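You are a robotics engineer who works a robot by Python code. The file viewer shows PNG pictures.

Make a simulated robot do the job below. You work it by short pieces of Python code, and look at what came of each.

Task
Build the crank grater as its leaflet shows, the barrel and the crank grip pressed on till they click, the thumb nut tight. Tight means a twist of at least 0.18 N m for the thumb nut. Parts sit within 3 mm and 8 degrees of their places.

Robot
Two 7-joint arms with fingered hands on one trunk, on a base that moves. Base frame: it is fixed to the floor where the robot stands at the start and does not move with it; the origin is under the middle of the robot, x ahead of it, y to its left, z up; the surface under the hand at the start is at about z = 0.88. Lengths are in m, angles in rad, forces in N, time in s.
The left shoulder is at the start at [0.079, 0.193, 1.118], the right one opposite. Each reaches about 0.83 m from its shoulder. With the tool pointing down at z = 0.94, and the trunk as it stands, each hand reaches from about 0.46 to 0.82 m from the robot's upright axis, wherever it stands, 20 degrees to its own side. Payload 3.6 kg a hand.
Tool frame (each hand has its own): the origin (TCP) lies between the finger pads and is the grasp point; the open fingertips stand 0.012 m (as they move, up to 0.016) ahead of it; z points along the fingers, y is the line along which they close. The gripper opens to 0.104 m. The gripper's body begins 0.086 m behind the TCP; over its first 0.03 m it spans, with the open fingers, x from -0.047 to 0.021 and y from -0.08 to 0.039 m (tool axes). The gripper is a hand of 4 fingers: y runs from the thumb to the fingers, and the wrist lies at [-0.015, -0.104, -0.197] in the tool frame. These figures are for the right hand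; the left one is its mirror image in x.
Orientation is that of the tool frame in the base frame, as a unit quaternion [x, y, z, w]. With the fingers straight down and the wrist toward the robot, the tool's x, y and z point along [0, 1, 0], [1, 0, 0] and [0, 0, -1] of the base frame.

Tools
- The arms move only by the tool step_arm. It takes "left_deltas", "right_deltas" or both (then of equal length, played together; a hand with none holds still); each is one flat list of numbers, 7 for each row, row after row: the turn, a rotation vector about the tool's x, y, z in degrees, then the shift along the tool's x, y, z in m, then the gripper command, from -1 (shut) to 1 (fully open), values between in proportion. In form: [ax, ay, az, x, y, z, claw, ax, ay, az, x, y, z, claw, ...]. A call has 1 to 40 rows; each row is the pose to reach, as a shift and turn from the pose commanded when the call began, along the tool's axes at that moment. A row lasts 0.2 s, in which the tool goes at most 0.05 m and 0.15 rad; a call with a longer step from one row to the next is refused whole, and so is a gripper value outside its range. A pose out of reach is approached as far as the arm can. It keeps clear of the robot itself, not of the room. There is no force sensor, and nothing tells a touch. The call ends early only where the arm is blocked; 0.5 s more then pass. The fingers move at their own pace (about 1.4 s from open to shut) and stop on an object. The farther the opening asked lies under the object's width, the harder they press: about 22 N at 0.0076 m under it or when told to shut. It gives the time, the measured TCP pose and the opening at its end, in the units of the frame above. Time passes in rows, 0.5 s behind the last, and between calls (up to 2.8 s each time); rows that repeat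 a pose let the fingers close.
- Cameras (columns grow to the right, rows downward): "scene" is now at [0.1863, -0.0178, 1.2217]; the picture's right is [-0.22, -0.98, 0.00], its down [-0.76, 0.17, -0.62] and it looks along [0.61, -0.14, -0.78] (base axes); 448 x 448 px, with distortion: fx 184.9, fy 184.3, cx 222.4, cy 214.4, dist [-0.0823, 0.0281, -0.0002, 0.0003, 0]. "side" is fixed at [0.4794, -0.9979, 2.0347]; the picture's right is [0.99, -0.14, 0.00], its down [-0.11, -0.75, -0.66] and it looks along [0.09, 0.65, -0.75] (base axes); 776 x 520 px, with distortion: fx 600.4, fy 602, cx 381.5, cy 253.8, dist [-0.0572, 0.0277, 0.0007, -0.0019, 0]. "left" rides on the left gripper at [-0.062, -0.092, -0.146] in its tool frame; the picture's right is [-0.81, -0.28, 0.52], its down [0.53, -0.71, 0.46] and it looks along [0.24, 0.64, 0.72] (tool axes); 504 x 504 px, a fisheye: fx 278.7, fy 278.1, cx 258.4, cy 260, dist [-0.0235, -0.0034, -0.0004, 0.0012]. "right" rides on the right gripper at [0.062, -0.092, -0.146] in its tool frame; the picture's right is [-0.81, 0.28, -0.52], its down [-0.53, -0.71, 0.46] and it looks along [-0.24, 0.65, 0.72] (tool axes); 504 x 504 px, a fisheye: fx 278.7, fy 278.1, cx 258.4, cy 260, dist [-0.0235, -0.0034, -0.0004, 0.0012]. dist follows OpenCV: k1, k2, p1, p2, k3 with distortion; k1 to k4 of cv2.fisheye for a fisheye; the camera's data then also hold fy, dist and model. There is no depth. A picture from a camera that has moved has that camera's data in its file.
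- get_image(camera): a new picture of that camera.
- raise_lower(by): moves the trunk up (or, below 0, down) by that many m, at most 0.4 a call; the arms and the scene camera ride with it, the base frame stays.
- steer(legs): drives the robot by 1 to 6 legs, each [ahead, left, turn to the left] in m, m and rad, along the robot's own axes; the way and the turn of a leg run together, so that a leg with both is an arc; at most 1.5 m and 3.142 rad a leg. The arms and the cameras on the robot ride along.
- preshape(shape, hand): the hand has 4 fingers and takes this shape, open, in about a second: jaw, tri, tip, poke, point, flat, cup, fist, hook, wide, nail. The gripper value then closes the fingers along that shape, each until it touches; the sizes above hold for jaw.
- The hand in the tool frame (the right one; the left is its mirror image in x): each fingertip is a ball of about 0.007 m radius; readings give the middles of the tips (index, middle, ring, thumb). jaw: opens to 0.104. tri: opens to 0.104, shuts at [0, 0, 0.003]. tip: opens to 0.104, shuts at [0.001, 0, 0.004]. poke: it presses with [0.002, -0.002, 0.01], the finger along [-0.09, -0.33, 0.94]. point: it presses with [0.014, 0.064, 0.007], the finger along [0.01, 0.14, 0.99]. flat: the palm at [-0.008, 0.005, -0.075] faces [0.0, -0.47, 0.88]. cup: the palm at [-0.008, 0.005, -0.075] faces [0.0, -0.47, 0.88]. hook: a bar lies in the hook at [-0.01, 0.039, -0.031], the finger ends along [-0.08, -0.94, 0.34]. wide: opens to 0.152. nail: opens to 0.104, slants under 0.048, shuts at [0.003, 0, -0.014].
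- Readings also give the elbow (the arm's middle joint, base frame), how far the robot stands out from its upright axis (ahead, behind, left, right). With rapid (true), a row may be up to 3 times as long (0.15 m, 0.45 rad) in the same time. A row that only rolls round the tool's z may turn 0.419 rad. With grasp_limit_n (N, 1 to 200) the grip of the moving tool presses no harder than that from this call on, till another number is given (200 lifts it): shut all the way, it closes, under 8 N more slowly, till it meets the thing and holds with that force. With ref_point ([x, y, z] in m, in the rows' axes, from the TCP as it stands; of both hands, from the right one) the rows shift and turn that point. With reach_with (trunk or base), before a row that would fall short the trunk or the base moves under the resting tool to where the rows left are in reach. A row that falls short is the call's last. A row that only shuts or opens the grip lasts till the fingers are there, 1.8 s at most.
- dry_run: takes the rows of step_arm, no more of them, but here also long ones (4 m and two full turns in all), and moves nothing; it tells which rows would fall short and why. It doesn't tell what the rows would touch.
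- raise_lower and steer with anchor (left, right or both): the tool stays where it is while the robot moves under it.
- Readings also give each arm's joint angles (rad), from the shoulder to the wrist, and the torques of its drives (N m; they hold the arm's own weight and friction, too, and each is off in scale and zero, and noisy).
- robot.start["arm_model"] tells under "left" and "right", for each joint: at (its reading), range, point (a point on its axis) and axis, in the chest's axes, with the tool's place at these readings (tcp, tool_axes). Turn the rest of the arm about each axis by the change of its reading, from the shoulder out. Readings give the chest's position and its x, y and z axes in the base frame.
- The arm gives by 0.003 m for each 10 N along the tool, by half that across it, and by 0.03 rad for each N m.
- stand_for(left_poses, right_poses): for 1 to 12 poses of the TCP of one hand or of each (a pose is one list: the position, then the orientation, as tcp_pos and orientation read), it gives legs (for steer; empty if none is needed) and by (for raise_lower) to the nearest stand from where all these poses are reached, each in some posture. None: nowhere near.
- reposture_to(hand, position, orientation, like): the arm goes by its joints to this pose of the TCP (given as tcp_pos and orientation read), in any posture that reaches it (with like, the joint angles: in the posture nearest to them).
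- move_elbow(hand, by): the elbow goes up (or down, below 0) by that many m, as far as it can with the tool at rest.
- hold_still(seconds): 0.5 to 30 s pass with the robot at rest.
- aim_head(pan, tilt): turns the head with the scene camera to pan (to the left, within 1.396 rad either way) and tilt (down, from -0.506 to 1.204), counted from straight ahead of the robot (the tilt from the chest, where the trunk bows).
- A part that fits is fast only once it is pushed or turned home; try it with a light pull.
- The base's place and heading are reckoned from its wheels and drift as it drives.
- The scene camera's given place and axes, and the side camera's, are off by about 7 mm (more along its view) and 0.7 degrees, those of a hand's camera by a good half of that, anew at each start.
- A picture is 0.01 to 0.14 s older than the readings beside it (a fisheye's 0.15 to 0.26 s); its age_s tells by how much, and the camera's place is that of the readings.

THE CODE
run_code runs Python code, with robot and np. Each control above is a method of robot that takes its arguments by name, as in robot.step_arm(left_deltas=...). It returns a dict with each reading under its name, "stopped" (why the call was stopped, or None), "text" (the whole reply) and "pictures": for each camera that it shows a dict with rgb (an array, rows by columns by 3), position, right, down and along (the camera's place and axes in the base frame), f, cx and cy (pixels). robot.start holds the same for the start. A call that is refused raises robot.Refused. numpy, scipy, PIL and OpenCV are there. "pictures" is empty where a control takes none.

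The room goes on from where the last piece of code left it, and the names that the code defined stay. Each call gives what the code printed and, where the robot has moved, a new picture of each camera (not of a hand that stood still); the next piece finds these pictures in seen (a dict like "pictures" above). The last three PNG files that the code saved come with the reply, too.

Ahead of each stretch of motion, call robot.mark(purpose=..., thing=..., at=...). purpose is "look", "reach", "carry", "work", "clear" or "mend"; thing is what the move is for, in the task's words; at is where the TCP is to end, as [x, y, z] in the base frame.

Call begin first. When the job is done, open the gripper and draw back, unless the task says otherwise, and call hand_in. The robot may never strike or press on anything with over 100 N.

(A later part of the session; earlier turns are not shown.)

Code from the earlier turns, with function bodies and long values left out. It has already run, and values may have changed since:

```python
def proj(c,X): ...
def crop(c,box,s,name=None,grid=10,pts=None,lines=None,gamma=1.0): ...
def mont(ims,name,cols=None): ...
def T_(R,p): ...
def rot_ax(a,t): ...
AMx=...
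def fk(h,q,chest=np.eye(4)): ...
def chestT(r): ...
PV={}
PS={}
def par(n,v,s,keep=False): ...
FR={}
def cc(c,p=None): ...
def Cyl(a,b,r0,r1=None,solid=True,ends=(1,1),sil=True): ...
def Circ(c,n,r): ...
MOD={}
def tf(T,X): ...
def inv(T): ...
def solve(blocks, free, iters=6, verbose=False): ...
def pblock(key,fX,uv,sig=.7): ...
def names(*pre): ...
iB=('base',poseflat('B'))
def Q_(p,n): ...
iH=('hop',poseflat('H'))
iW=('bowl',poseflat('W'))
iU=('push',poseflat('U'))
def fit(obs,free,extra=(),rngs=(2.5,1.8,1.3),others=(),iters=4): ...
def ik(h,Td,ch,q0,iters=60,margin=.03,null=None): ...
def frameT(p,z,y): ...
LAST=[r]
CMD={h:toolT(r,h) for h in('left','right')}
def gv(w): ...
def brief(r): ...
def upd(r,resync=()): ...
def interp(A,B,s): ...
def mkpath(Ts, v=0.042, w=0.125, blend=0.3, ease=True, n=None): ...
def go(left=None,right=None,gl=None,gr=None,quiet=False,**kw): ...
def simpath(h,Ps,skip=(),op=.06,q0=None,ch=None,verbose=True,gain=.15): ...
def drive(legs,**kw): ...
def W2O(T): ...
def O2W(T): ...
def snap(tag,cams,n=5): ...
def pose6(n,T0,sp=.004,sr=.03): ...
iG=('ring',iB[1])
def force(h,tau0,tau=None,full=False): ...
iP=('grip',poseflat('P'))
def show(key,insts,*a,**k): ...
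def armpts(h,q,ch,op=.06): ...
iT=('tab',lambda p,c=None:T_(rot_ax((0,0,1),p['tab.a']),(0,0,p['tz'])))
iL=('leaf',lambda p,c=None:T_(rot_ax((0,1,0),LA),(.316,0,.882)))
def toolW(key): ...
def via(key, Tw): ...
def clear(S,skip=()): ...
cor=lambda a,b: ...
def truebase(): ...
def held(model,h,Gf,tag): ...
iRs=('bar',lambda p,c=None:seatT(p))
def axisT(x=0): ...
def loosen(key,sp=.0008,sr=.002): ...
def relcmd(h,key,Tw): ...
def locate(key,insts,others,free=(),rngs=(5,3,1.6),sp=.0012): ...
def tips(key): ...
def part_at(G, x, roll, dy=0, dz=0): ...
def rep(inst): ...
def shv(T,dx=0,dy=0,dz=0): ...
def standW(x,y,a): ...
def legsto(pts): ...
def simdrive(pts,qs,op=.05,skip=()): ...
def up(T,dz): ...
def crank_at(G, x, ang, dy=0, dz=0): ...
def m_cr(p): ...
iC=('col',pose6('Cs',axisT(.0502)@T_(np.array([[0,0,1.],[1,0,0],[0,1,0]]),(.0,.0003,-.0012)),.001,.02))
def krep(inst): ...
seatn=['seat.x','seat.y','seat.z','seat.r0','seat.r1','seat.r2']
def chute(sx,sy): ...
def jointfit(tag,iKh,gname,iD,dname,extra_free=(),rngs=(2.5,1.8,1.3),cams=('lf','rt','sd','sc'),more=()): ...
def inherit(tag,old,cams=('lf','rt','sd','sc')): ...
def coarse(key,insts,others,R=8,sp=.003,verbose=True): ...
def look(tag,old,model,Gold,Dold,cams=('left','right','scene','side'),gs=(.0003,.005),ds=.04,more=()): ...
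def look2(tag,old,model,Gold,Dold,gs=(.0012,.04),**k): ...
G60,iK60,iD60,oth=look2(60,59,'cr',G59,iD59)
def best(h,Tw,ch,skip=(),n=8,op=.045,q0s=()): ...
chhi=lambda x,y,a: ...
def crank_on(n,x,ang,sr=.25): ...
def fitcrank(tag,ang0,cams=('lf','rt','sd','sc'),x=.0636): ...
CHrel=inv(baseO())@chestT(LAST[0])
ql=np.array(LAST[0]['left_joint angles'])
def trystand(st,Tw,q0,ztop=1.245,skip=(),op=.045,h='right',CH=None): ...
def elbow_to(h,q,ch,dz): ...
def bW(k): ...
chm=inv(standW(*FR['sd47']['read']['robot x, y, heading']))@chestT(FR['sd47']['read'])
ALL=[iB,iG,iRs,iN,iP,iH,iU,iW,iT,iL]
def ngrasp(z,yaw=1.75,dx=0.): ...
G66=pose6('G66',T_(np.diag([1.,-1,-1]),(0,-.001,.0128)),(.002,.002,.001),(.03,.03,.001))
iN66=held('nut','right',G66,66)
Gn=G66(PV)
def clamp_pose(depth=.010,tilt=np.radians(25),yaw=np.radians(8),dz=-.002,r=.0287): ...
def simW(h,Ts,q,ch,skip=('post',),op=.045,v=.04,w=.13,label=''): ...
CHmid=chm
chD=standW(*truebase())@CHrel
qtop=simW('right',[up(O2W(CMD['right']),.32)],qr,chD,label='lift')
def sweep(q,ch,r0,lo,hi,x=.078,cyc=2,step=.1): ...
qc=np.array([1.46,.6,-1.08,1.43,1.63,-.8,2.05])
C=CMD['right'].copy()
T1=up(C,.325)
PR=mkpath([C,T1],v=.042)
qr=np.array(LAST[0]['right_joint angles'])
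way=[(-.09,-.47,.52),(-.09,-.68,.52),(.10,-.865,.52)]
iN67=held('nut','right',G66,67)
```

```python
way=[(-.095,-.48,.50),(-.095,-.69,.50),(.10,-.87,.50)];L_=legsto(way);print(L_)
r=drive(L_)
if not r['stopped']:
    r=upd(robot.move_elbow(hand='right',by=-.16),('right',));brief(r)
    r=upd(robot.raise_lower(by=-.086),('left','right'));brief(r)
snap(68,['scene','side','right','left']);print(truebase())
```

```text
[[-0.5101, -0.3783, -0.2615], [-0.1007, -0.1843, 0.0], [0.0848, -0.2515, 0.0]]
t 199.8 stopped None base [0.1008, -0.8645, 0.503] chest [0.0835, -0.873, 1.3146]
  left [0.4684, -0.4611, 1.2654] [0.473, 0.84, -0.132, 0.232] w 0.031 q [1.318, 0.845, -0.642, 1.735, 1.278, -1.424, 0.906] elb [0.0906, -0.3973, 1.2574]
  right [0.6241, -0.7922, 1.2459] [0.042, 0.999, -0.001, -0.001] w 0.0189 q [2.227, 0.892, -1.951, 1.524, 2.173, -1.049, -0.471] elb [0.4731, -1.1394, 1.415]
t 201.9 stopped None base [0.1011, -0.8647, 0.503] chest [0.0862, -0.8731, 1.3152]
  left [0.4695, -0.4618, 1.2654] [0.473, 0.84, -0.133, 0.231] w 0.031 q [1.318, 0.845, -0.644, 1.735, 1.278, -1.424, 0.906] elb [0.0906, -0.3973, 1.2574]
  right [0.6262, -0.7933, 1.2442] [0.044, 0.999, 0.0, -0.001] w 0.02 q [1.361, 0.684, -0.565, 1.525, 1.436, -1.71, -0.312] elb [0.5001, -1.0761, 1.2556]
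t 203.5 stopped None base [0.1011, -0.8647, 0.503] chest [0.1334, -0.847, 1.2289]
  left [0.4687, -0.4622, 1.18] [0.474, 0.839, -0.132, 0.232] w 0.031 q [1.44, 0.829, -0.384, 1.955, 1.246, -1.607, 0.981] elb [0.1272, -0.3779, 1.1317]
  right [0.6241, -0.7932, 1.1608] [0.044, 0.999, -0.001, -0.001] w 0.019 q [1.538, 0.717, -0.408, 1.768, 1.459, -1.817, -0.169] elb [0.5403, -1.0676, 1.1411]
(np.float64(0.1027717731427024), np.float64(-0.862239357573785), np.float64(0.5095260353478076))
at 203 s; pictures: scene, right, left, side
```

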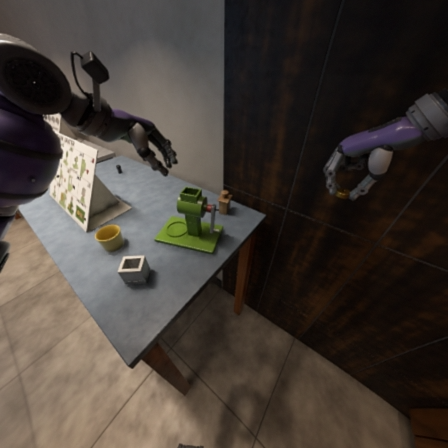

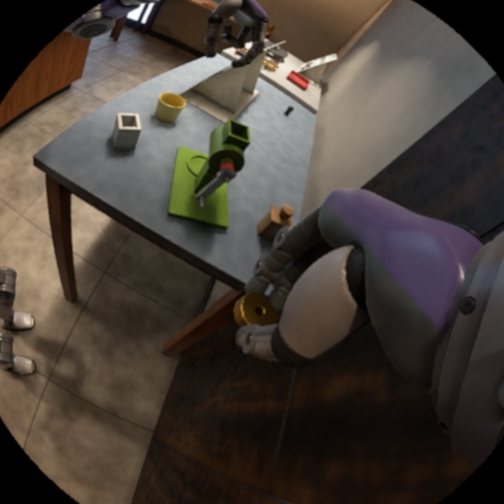

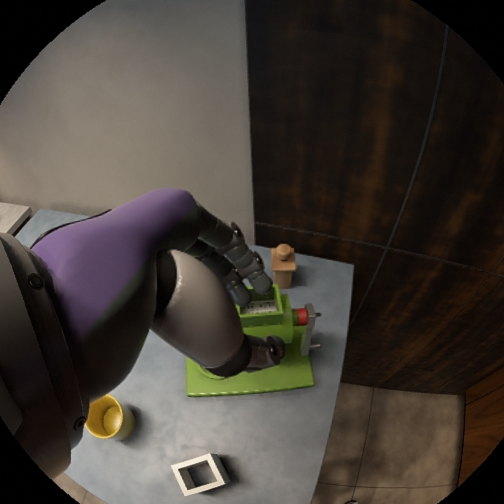

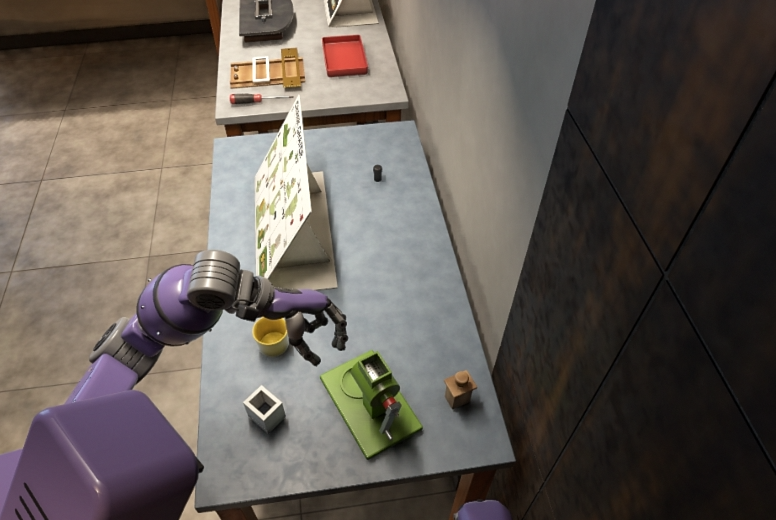

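```python
ALL=[iB,iG,iRs,iP,iH,iU,iW,iT,iL]
solve([pblock('lf68',cor('x1','y0'),(353,264.5)),pblock('sc68',cor('x1','y0'),(266,215)),pblock('sc68',cor('x0','y0'),(129,366)),pblock('rt68',cor('x0','y0'),(34,156))],names('s11'))
sg,M=fit([('sc68',i) for i in(iB,iRs,iT,iH,iW,iL)]+[('lf68',i) for i in(iB,iT,iH,iU)]+[('rt68',i) for i in(iT,iU,iB,iH,iW)],names('s11'),rngs=(5,3,1.5),others=ALL)
print([round(PV[n],4) for n in names('s11')],truebase())
for k in('lf68','rt68'): locate(k,[iB,iT,iH,iW,iU]+([iRs] if k[0]=='r' else []),ALL,sp=.0025)
locate('sc68',[iB,iRs,iT,iH,iW,iL],ALL)
iKo=fitcrank(68,np.radians(195))
RO=.3
TL=via('lf68',clamp_pose(-.022,r=.0278));CL=CMD['left'].copy();TR=via('rt68',part_at(Gn,.108,RO));C=CMD['right'].copy()
WL=[CL,shv(TL,-.035,0,.05),TL];WR=[C,shv(interp(C,TR,.75),.03,0,.0),TR]
n=max(len(mkpath(WL,v=.035,blend=.4)),len(mkpath(WR,v=.035,w=.13,blend=.4)));PL=mkpath(WL,blend=.4,n=n);PR=mkpath(WR,blend=.4,n=n)
qL=simpath('left',PL,gain=0,skip=('post',),op=.03);qR=simpath('right',PR,gain=0,skip=('post',),op=.03)
chW=O2W(chestT(LAST[0]));print(sweep(qR,chW,RO,.2,2.1));print(sweep(qR,chW,RO,-.4,2.0))
```

```text
[np.float64(-0.0051), np.float64(-0.0012), np.float64(0.0253), np.float64(0.0001)] (np.float64(0.11551464975011996), np.float64(-0.8770409764552232), np.float64(0.5283279846398354))
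('hole', array([64.11,  0.09, -0.53]), 'tilt', array([1.11, 0.51]), 'ang', np.float64(-165.0))
left 18 rows; err 0.0 lim (0.43, 6, 0) {} end q [ 0.9   0.67 -0.08  1.46  1.59 -1.12  0.33] elbow [ 0.089 -0.434  1.017]
right 18 rows; err 0.0 lim (0.21, 6, 0) {} end q [ 0.74  0.07 -0.23  1.67  0.98 -0.77  1.07] elbow [ 0.362 -0.959  0.936]
(np.float64(0.0), (0.15, 6), 'rate', np.float64(1.3), 'q6', np.float64(0.67), [0.74, 0.01, -0.27, 1.62, 0.97, -0.68, 0.95], [1.25, -0.13, 0.01, 1.06, 0.97, -1.83, 2.32])
(np.float64(0.0), (0.19, 6), 'rate', np.float64(5.3), 'q6', np.float64(0.16), [0.76, 0.01, -0.28, 1.39, 1.95, -0.53, -0.46], [1.24, 0.03, -0.26, 1.14, 1.21, -1.65, 2.35])
at 203 s; pictures: none, as the robot has not moved
```

```python
RO=.15;TR=via('rt68',part_at(Gn,.108,RO));WR=[C,shv(interp(C,TR,.75),.03,0,.0),TR];PR=mkpath(WR,blend=.4,n=n+1);PL=mkpath(WL,blend=.4,n=n+1)
robot.mark(purpose='carry',thing='thumb nut',at=[float(v) for v in W2O(part_at(Gn,.085,RO))[:3,3]])
go(left=PL,right=PR,gl=gv(.030))
snap(69,['left','right','scene','side'],n=7);inherit(69,68)
```

```text
left t 207.7 pos [0.5019, -0.3896, 1.0161] off(tool,mm) [ 3.1  0.8 -0.6] deg [-0.04  0.25  0.03] w 0.031 q [0.892, 0.663, -0.075, 1.456, 1.587, -1.121, 0.332] elb [0.087, -0.4346, 1.0173] chest [0.1335, -0.8469, 1.229]
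right t 207.7 pos [0.5952, -0.5503, 1.0101] off(tool,mm) [-1.3  1.1 -0.2] deg [0.45 0.16 0.05] w 0.019 q [0.756, 0.187, -0.356, 1.634, 1.152, -0.562, 0.92] elb [0.3822, -0.9876, 0.9405] chest [0.1335, -0.8469, 1.229]
at 208 s; pictures: scene, right, left, side
```

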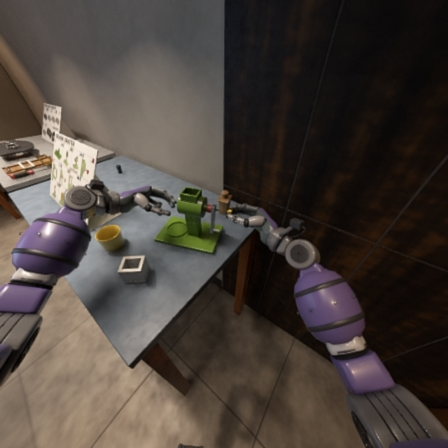

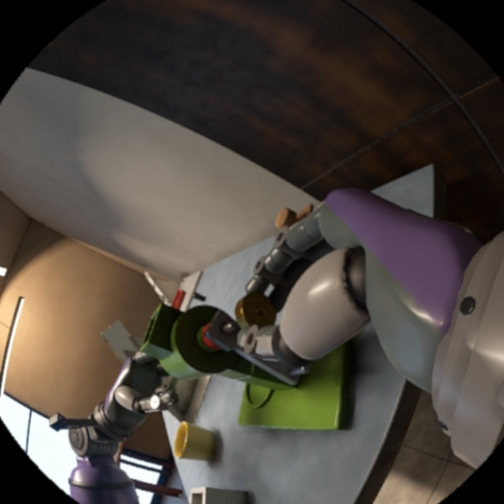

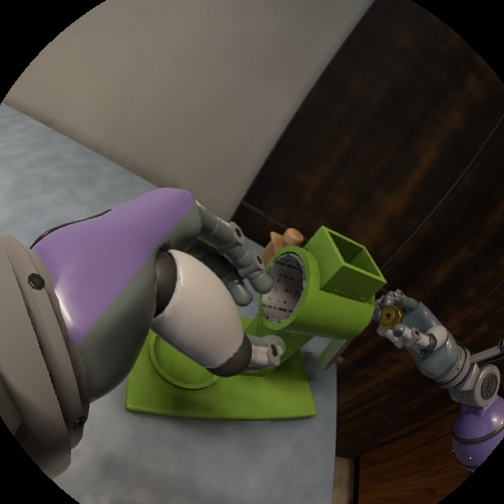

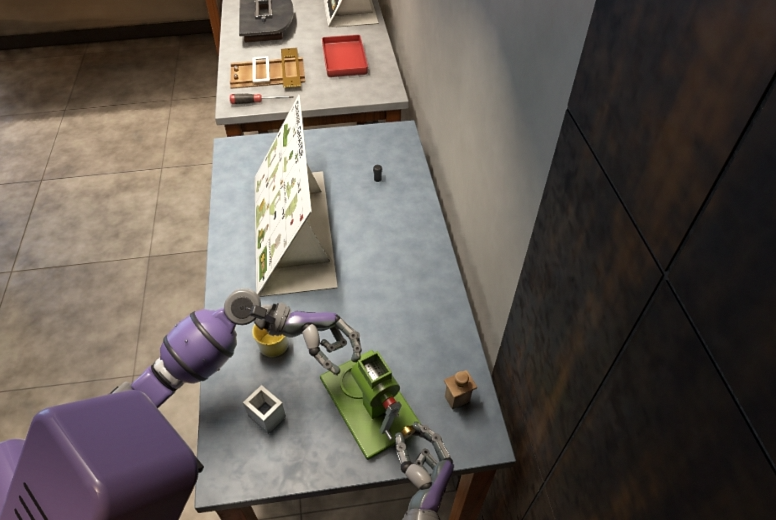

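```python
oth=[iRs,iB,iG,iC,iKo,iU]
for k in('lf69','rt69'): coarse(k,[iRs],oth);locate(k,[iRs,iB,iG,iT,iU,iKo],oth,rngs=(2.5,1.5),sp=.003)
iN69=held('nut','right',G66,69);iD69=('drum',pose6('D69',iD60[1](PV),.0007,(.005,.005,.001)))
print(tips('lf69'),rep(iN69))
oth=[iRs,iB,iG,iC,iKo,iU,iN69,iD69]
a=show('lf69',[iN69,iKo,iRs,iD69],(360,285,425,350),12,others=oth,gamma=.6);b=crop(FR['lf69'],(360,285,425,350),12,gamma=.6)
c=show('rt69',[iN69,iKo,iRs,iD69,iC],(190,285,290,385),7.8,others=oth,gamma=.6);d=crop(FR['rt69'],(190,285,290,385),7.8,gamma=.6)
mont([a,b,c,d],'m69.png',2);show('lf69',[iRs,iD69,iB,iKo],(230,215,400,380),6,'m69b.png',others=oth,gamma=.7)
```

```text
lf69 coarse [ 0.093  0.25  -0.5  ]
rt69 coarse [ 0.095 -0.5   -1.25 ]
[[ -54.8   -6.6    2. ]
 [ -63.4   -7.8  -13.6]
 [-118.   -44.8   -3.1]
 [ -53.7  -51.1   -5.4]] (array([110.12,   0.37,  -1.08]), array([0.5 , 0.08]))
at 208 s; pictures: m69.png, m69b.png
```

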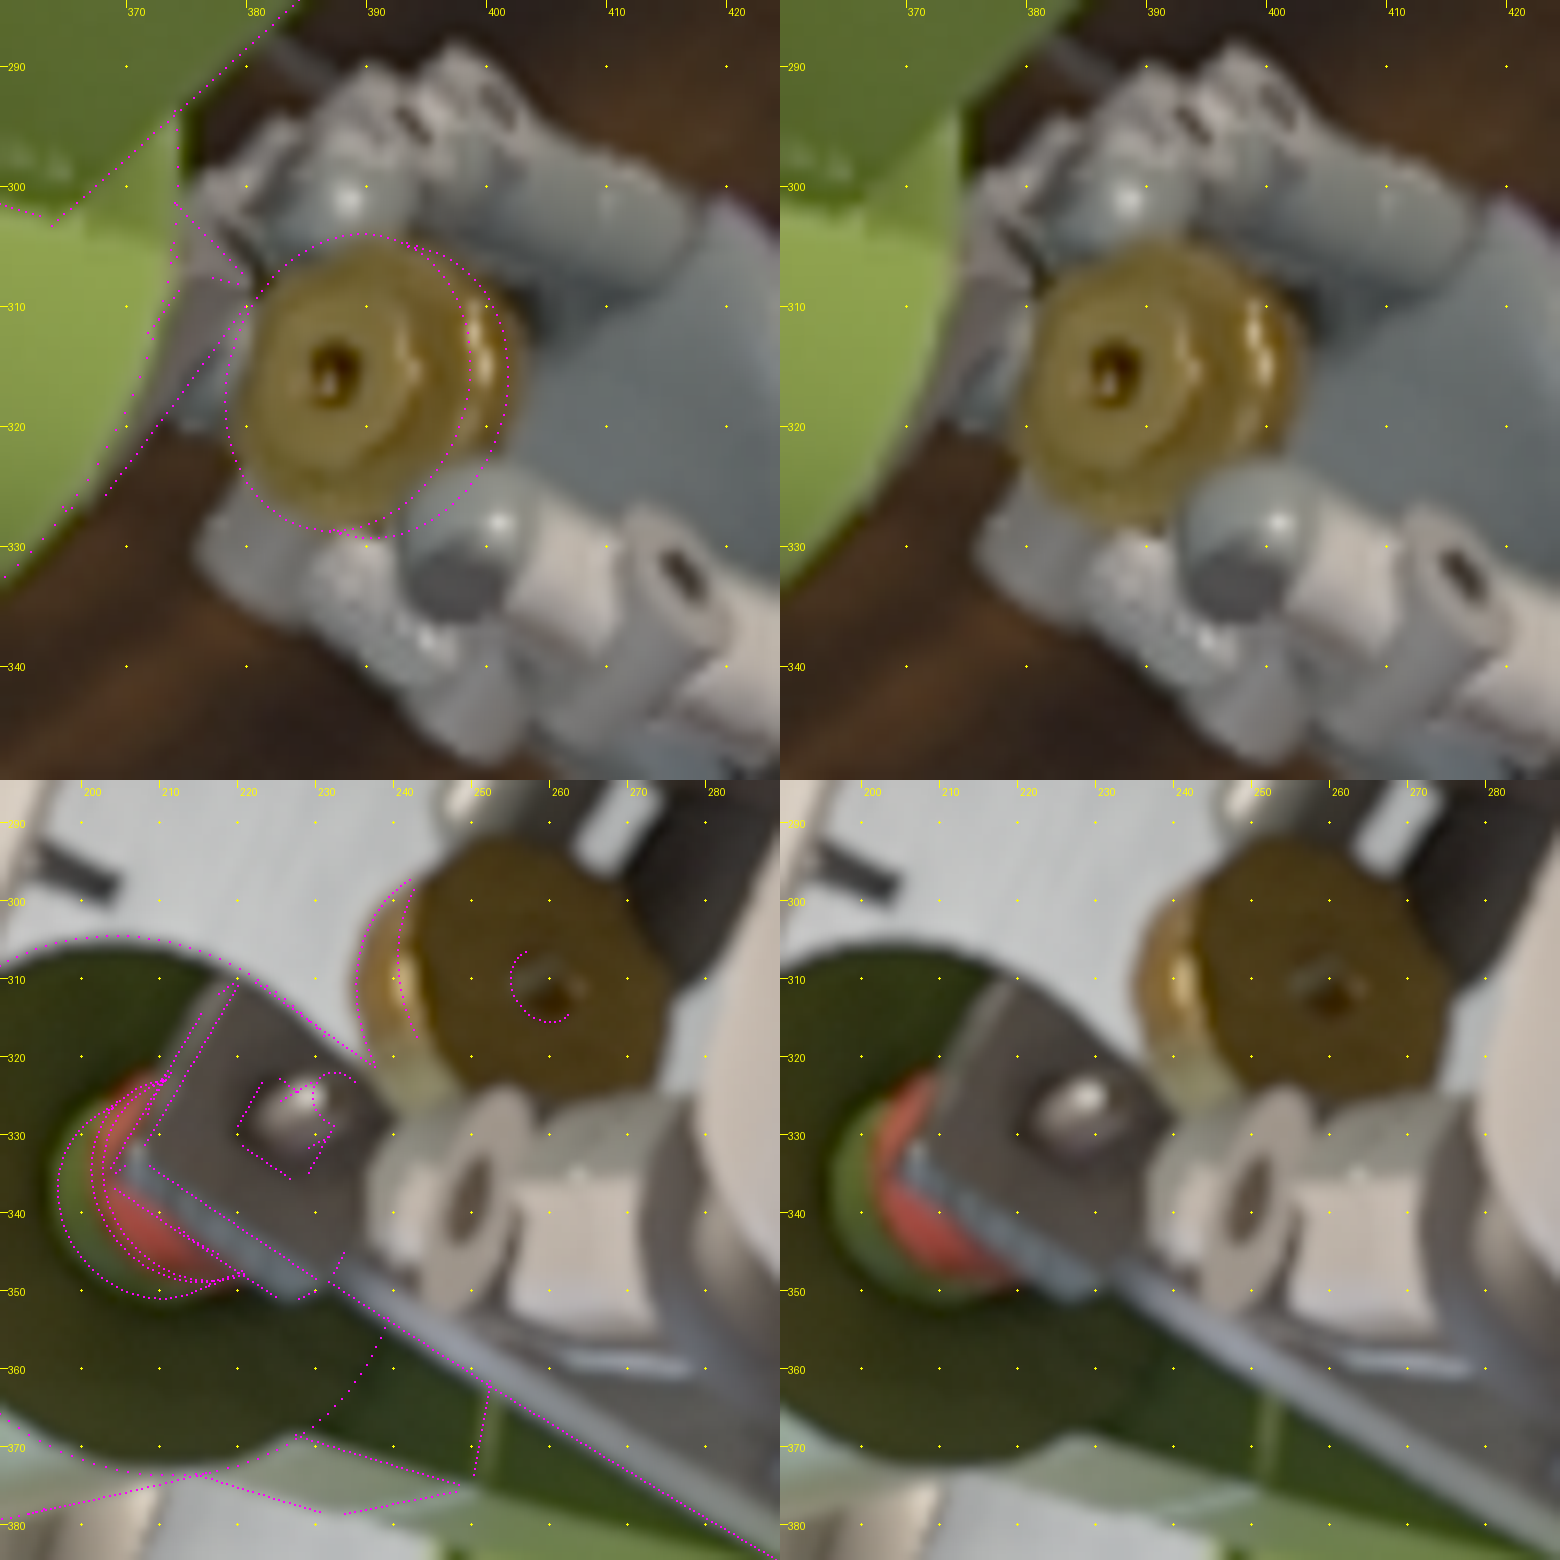

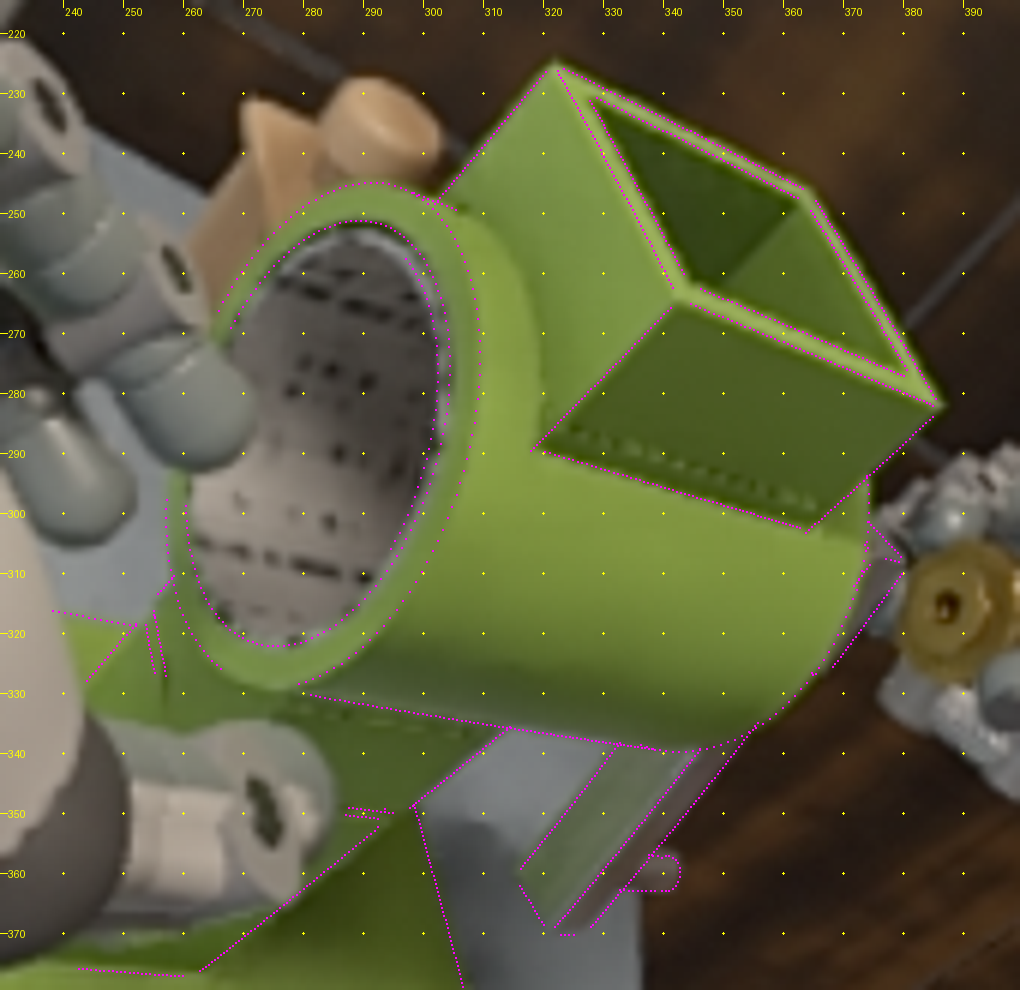

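```python
par('nut.rh',.009,.001);PS['nut.h0']=(.004,.001);PS['nut.h']=(.0125,.0006);PS['nut.r']=(.0138,.0003)
MOD['nut']=lambda p:(lambda q:[Cyl((0,0,q('h0')),(0,0,q('h')),q('r')),Circ((0,0,q('h')),(0,0,1),q('ri')),Cyl((0,0,0),(0,0,q('h0')),q('rh')),Circ((0,0,0),(0,0,-1),q('ri'))])(Q_(p,'nut'))
G69=pose6('G69',G66(PV),(.001,.001,.001),(.03,.03,.001));iN69=held('nut','right',G69,69);oth=[iRs,iB,iG,iC,iKo,iU,iN69,iD69]
ex=[pblock('lf69',lambda p:tf(iN69[1](p),np.zeros((1,3))),(387.6,315.7),.3),pblock('rt69',lambda p:tf(iN69[1](p),np.array([[0,0,p['nut.h']]])),(259.3,310.8),.3)]
sg,M=fit([(k,i) for k in('lf69','rt69','sd69','sc69') for i in(iN69,iRs,iB,iKo,iC,iT,iU)],names('G69')+['nut.rh','nut.h0','nut.h','nut.r']+names('lf69')+names('rt69')+names('sd69')+names('sc69')+names('Ko68')+seatn,extra=ex,rngs=(2,1.4),others=oth)
print(G69(PV).round(4),{k:round(PV[k],4) for k in PV if k.startswith('nut.')},rep(iN69),krep(iKo),[round(PV[n],4) for n in seatn],tips('lf69'))
Gn=G69(PV)
TL=shv(CMD['left'],.0335,.0005,.0028);TR=via('rt69',part_at(Gn,.091,RO,.0002,-.0007))
ss=(.15,.42,.7,.9,1);tauL0=np.array(LAST[0]['left_joint torques'])
go(left=[interp(CMD['left'],TL,s) for s in ss],right=[interp(CMD['right'],TR,s) for s in ss])
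snap(70,['left'],n=3);inherit(70,69,('lf',));coarse('lf70',[iRs],oth);locate('lf70',[iRs,iB,iG,iT,iU],oth,rngs=(2.5,1.5),sp=.003);print(tips('lf70'),force('left',tauL0))
```

```text
[[ 0.9998 -0.     -0.0189  0.0001]
 [ 0.0001 -1.      0.0034 -0.0013]
 [-0.0189 -0.0035 -0.9998  0.0118]
 [ 0.      0.      0.      1.    ]] {'nut.r': np.float64(0.0136), 'nut.h': np.float64(0.0124), 'nut.ri': np.float64(0.0032), 'nut.h0': np.float64(0.0037), 'nut.rh': np.float64(0.0083)} (array([111.64,  -0.4 ,  -0.53]), array([ 0.19, -0.91])) ('hole', array([64.2 ,  0.03, -0.4 ]), 'tilt', array([ 1.78, -0.11]), 'ang', np.float64(-165.0)) [np.float64(-0.0001), np.float64(-0.0002), np.float64(0.0793), np.float64(0.0022), np.float64(0.0333), np.float64(0.0119)] [[ -54.8   -6.4    2.1]
 [ -63.5   -7.6  -13.5]
 [-118.1  -44.4   -2.9]
 [ -53.9  -50.9   -5.3]]
left t 209.1 pos [0.5158, -0.4214, 1.0192] off(tool,mm) [ 1.3  1.9 -0.2] deg [-0.02  0.39 -0.05] w 0.031 q [0.874, 0.639, -0.112, 1.553, 1.52, -1.075, 0.428] elb [0.0901, -0.4399, 1.0098] chest [0.1337, -0.8469, 1.2286]
right t 209.1 pos [0.5887, -0.5307, 1.0096] off(tool,mm) [-2.   1.5  0.6] deg [ 0.16 -0.14 -0.07] w 0.0182 q [0.822, 0.237, -0.496, 1.611, 1.082, -0.461, 1.058] elb [0.3982, -0.986, 0.9507] chest [0.1337, -0.8469, 1.2286]
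lf70 coarse [ 0.105 -0.5   -1.25 ]
[[-21.3  -5.4   5.3]
 [-30.   -6.6 -10.3]
 [-84.7 -43.3   0.3]
 [-20.5 -49.9  -2. ]] [ 1.3  -1.   -0.63 -0.03 -0.08  0.25]
at 209 s; pictures: scene, right, left, side
```

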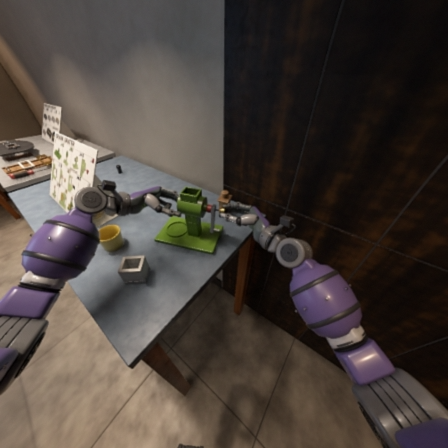

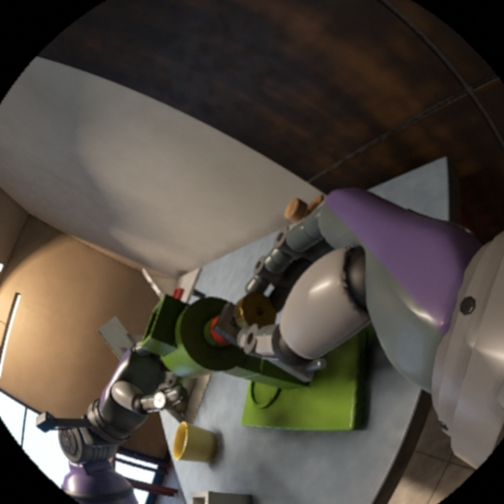

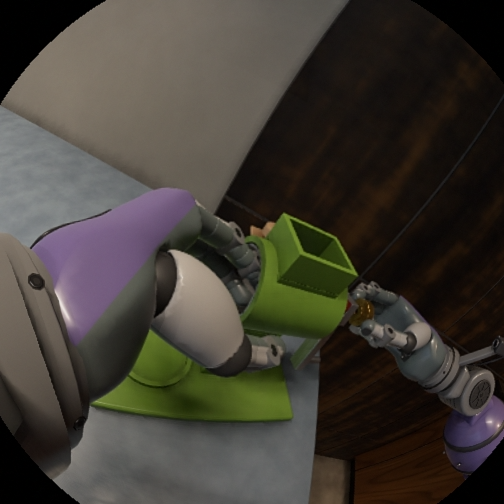

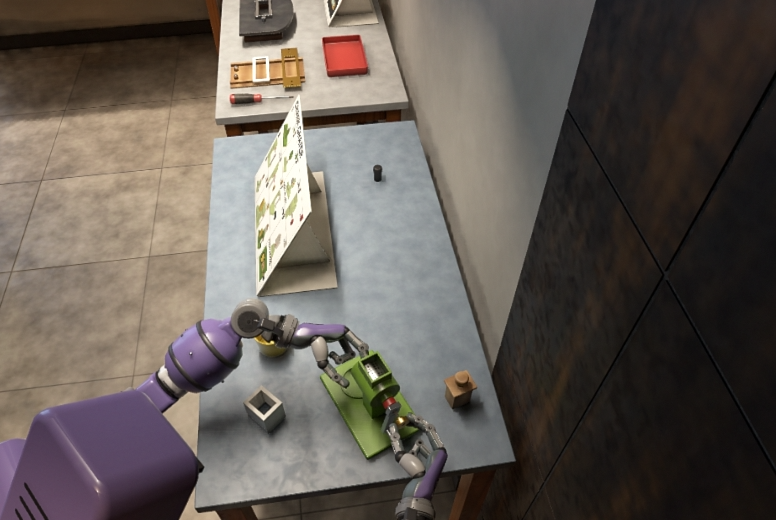

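```python
tauL0=np.array(LAST[0]['left_joint torques'])
go(left=[CMD['left']]*2,gl=-1);print(LAST[0]['left_fingertips'],force('left',tauL0))
def nlook(tag,old,Gold,Kold,gs=(.0004,.01),held_=True,ks=(.0005,.01,.03),show_=True):
    snap(tag,['left','right','scene','side'],n=7)
    for c in('lf','rt','sd','sc'):
        if c+str(old) in FR: inherit(tag,old,(c,))
    for n in seatn: PS[n]=(PV[n],.0003 if n[5]!='r' else .005)
    G=pose6(f'G{tag}',Gold(PV),gs[0],(gs[1],gs[1],.001));iNh=held('nut','right',G,tag);iKk=('cr',pose6(f'Ko{tag}',Kold[1](PV),ks[0],(ks[1],ks[1],ks[2])))
    iD=('drum',pose6(f'D{tag}',iD60[1](PV),.0007,(.005,.005,.001)));o=[iRs,iB,iG,iC,iKk,iU,iNh,iD]
    for kk in(f'lf{tag}',f'rt{tag}'): coarse(kk,[iRs],o,verbose=False);locate(kk,[iRs,iB,iG,iT,iU],o,rngs=(2,1.5),sp=.003)
    obs=[];fr=[]
    for c in('lf','rt','sd','sc'):
        k=c+str(tag);loosen(k,.0025 if c in('lf','rt') else .0007,.0025 if c in('lf','rt') else .0008);fr+=names(k);obs+=[(k,i) for i in(iRs,iB,iC,iKk,iNh,iU,iT)]
    fit(obs,fr+seatn+names(f'G{tag}')+names(f'Ko{tag}')+names('Cs'),rngs=(2.5,1.8,1.3),others=o)
    Tk=iKk[1](PV);Tn=iNh[1](PV);A=axisT()
    print('nut',rep(iNh),'crank',krep(iKk),'seat',[round(PV[n],4) for n in seatn]);print(' nut-hub (axis frame)',(A[:3,:3].T@(Tn[:3,3]-tf(Tk,np.array([0,0,PV['cr.hh']/2])))*1e3).round(2),'tool',((inv(A)@toolW(f'rt{tag}'))[:3,3]*1e3).round(1))
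    if show_:
        ims=[]
        for k,rr,s in((f'lf{tag}',28,12),(f'rt{tag}',48,7),(f'sd{tag}',21,16)):
            u=proj(cc(k),Tn[None,:3,3])[0];bx=(u[0]-rr,u[1]-rr,u[0]+rr,u[1]+rr);ims.append((show(k,[iNh,iKk,iC],bx,s,others=o,gamma=.6),crop(FR[k],bx,s,gamma=.6)))
        mont([i[0] for i in ims]+[i[1] for i in ims],f'm{tag}.png',3)
    return G,iNh,iKk,o
inherit(70,69,('lf',))
G71,iN71,iK71,oth=nlook(71,69,G69,iKo)
print(tips('lf71'))
```

```text
left t 214.5 pos [0.5162, -0.4208, 1.0187] off(tool,mm) [ 1.9  2.5 -0.2] deg [-0.08 -0.08 -0.18] w 0.0049 q [0.876, 0.637, -0.112, 1.548, 1.524, -1.075, 0.426] elb [0.0925, -0.4416, 1.0103] chest [0.1338, -0.8471, 1.2286]
[[-0.0064, 0.0083, 0.0038], [0.0086, 0.0107, 0.0031], [0.0244, -0.0042, -0.0657], [0.0005, -0.0068, 0.0018]] [-2.37  2.37 -0.4   0.06 -0.05 -0.13]
nut (array([91.58,  0.53, -2.26]), array([ 0.14, -0.15])) crank ('hole', array([64.37, -0.39, -0.62]), 'tilt', array([1.76, 0.11]), 'ang', np.float64(-166.2)) seat [np.float64(-0.0001), np.float64(-0.0002), np.float64(0.0792), np.float64(0.0052), np.float64(0.0319), np.float64(0.0146)]
 nut-hub (axis frame) [22.42  0.78 -1.65] tool [103.3   1.7  -2.3]
[[-20.5 -18.    3.8]
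 [-27.8 -16.7  -9.5]
 [-94.1 -40.5   5.9]
 [-23.2 -33.6  -1.5]]
at 215 s; pictures: scene, left, side
```

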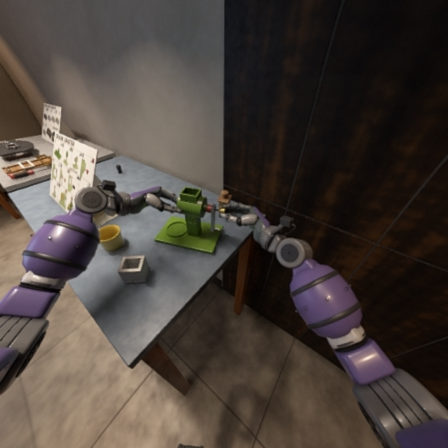

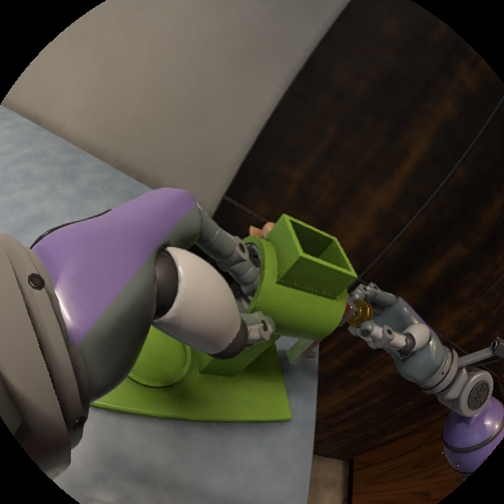

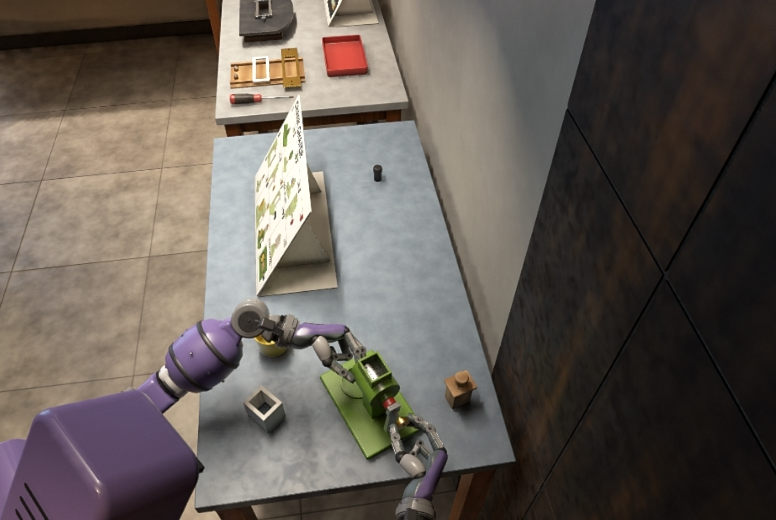

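```python
iK71=fitcrank(71,np.radians(185))
oth=[iRs,iB,iG,iC,iK71,iU,iN71]
ims=[]
for k,rr,s in(('lf71',28,12),('rt71',48,7),('sd71',21,16)):
    u=proj(cc(k),iN71[1](PV)[None,:3,3])[0];bx=(u[0]-rr,u[1]-rr,u[0]+rr,u[1]+rr);ims.append((show(k,[iN71,iK71,iC],bx,s,others=oth,gamma=.6),crop(FR[k],bx,s,gamma=.6)))
mont([i[0] for i in ims]+[i[1] for i in ims],'n71.png',3)
mont([crop(FR['lf71'],(210,225,330,380),5,gamma=.7),crop(FR['sd71'],(305,320,400,420),7.5,gamma=.7),crop(FR['rt71'],(110,340,215,430),7,gamma=.7)],'p71.png')
```

```text
('hole', array([64.15, -0.11, -0.5 ]), 'tilt', array([ 0.93, -0.23]), 'ang', np.float64(-172.7))
at 215 s; pictures: none, as the robot has not moved
```

View /workdir/runs/start0/n71.png

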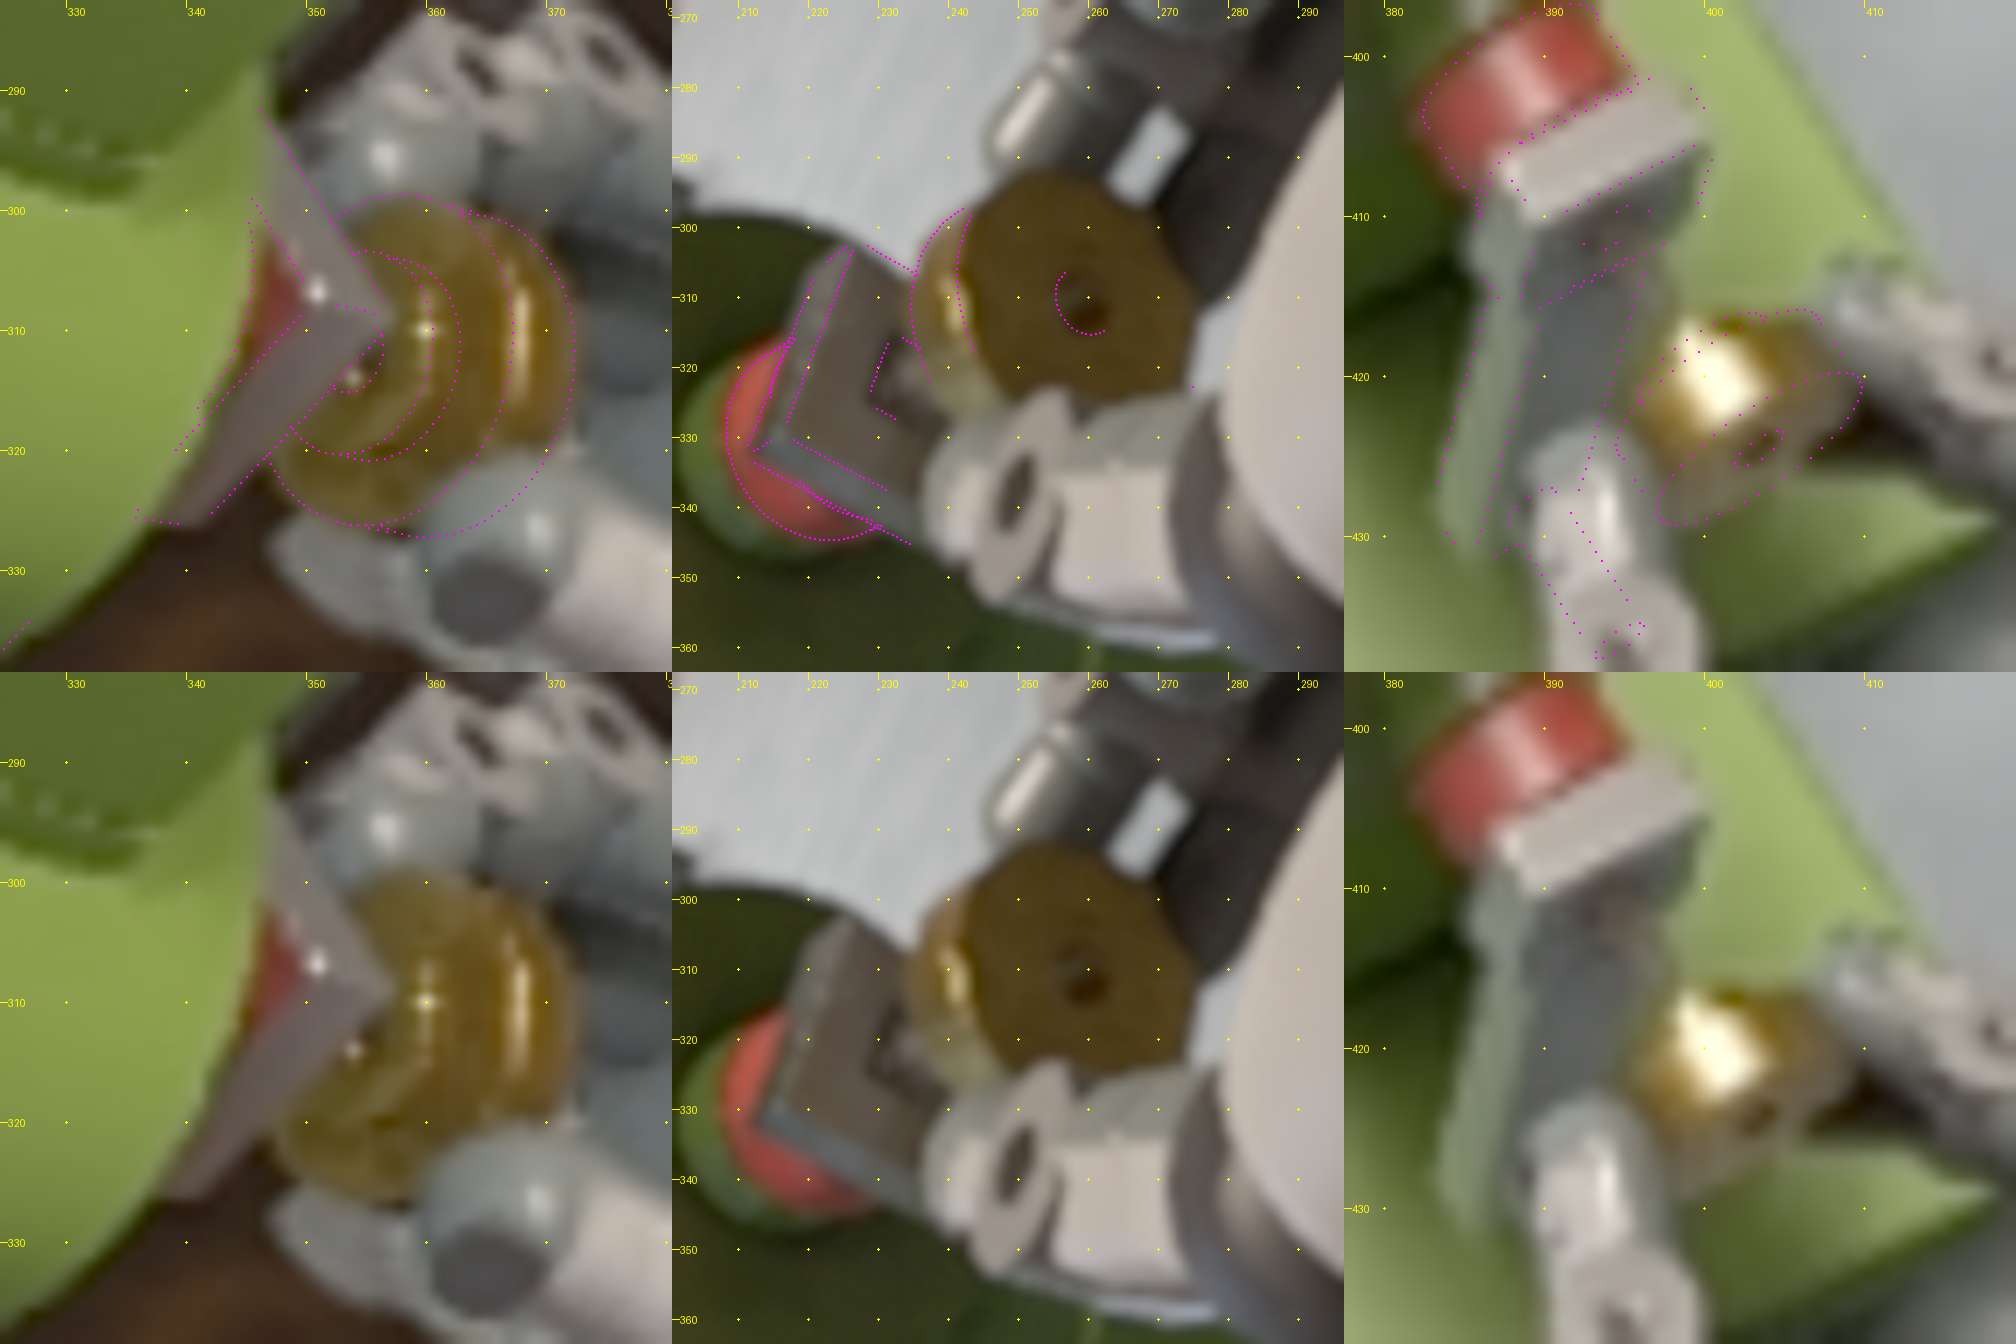

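View /workdir/runs/start0/p71.png

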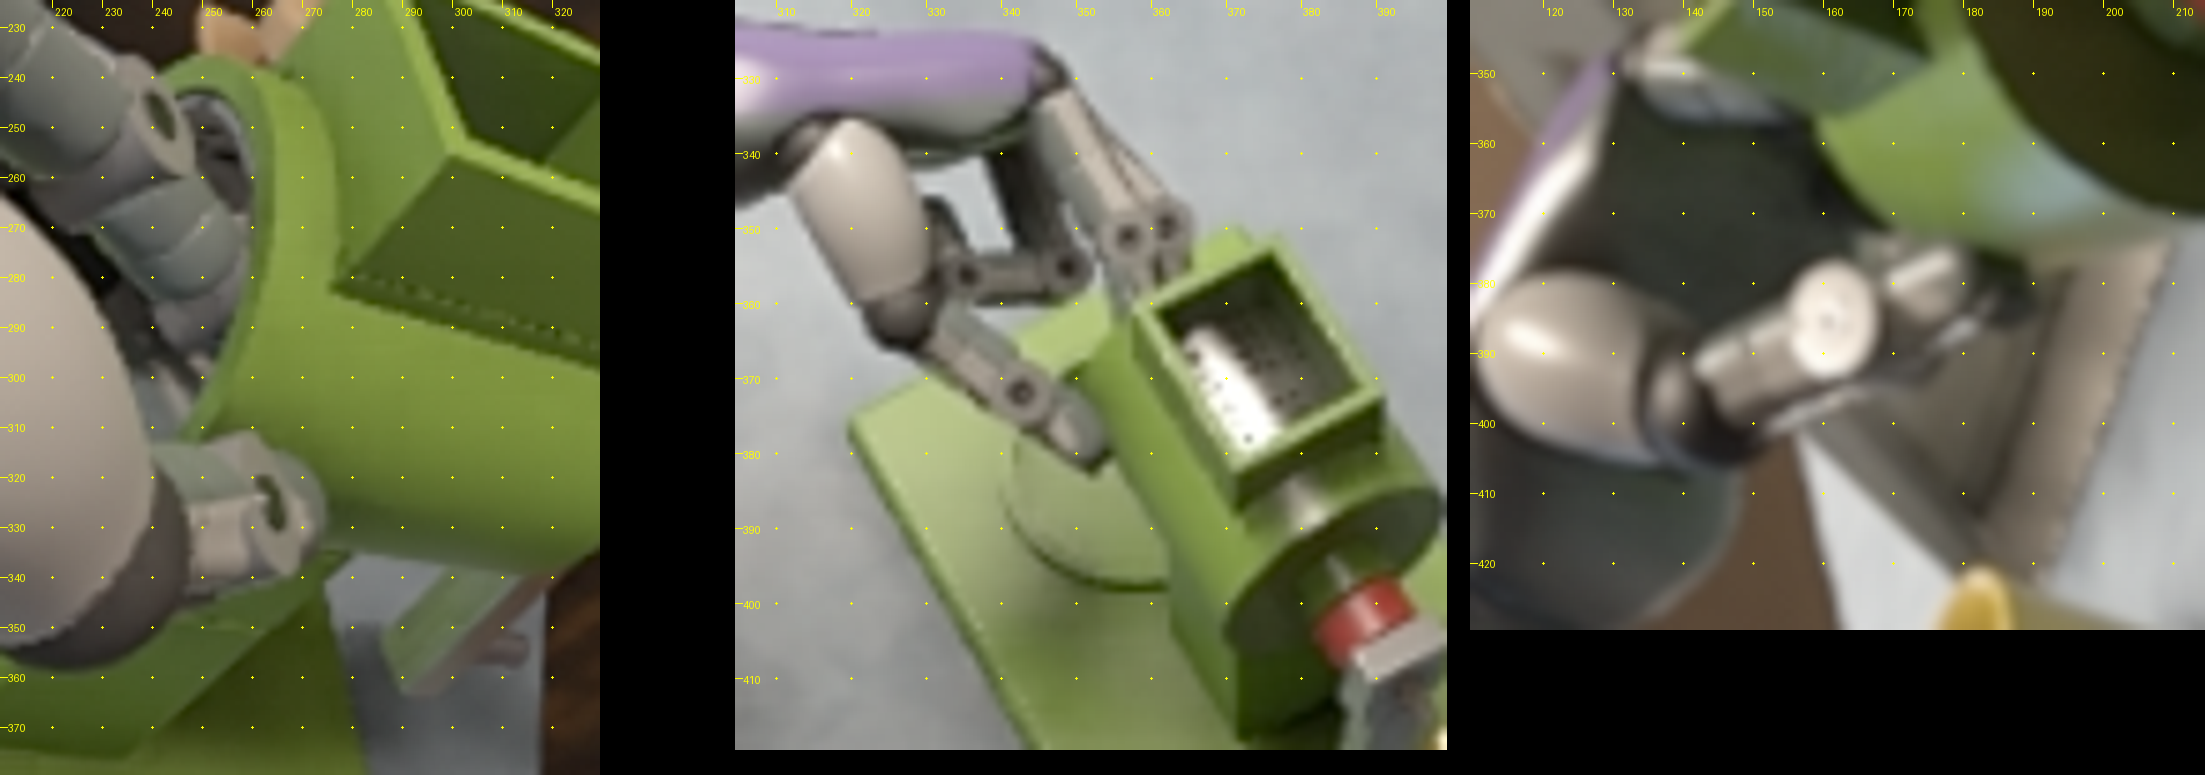

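```python
Gn=G71(PV);tau0=np.array(LAST[0]['right_joint torques'])
print('meas-cmd',(inv(CMD['right'])@FR['rt71']['tool']['right'])[:3,3]*1e3)
Ta=via('rt71',part_at(Gn,.0868,RO,.0001,-.0004));Tb=relcmd('right','rt71',part_at(Gn,.0868,RO,.0001,-.0004));TR=interp(Ta,Tb,.5)
go(right=[interp(CMD['right'],TR,s) for s in(.3,.65,.9,1)]);print(force('right',tau0))
G72,iN72,iK72,oth=nlook(72,71,G71,iK71)
print('meas-cmd',(inv(CMD['right'])@FR['rt72']['tool']['right'])[:3,3]*1e3)
```

```text
meas-cmd [-2.2844  2.1923 -0.366 ]
right t 215.4 pos [0.5853, -0.5282, 1.0105] off(tool,mm) [-2.2 -1.3 -0.4] deg [0.21 0.07 0.28] w 0.0182 q [0.822, 0.225, -0.492, 1.611, 1.061, -0.468, 1.07] elb [0.3994, -0.9825, 0.9472] chest [0.1338, -0.8471, 1.2286]
[-0.17  0.4   0.3   0.01 -0.03 -0.  ]
nut (array([87.43, -0.39, -1.17]), array([ 0.17, -0.2 ])) crank ('hole', array([64.21, -0.12, -0.48]), 'tilt', array([ 0.98, -0.22]), 'ang', np.float64(-172.7)) seat [np.float64(-0.0001), np.float64(-0.0002), np.float64(0.0792), np.float64(0.0059), np.float64(0.0319), np.float64(0.0145)]
 nut-hub (axis frame) [18.43 -0.34 -0.68] tool [99.2  0.7 -1.2]
meas-cmd [-0.5085 -0.9415 -0.6788]
at 215 s; pictures: scene, right, side
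```

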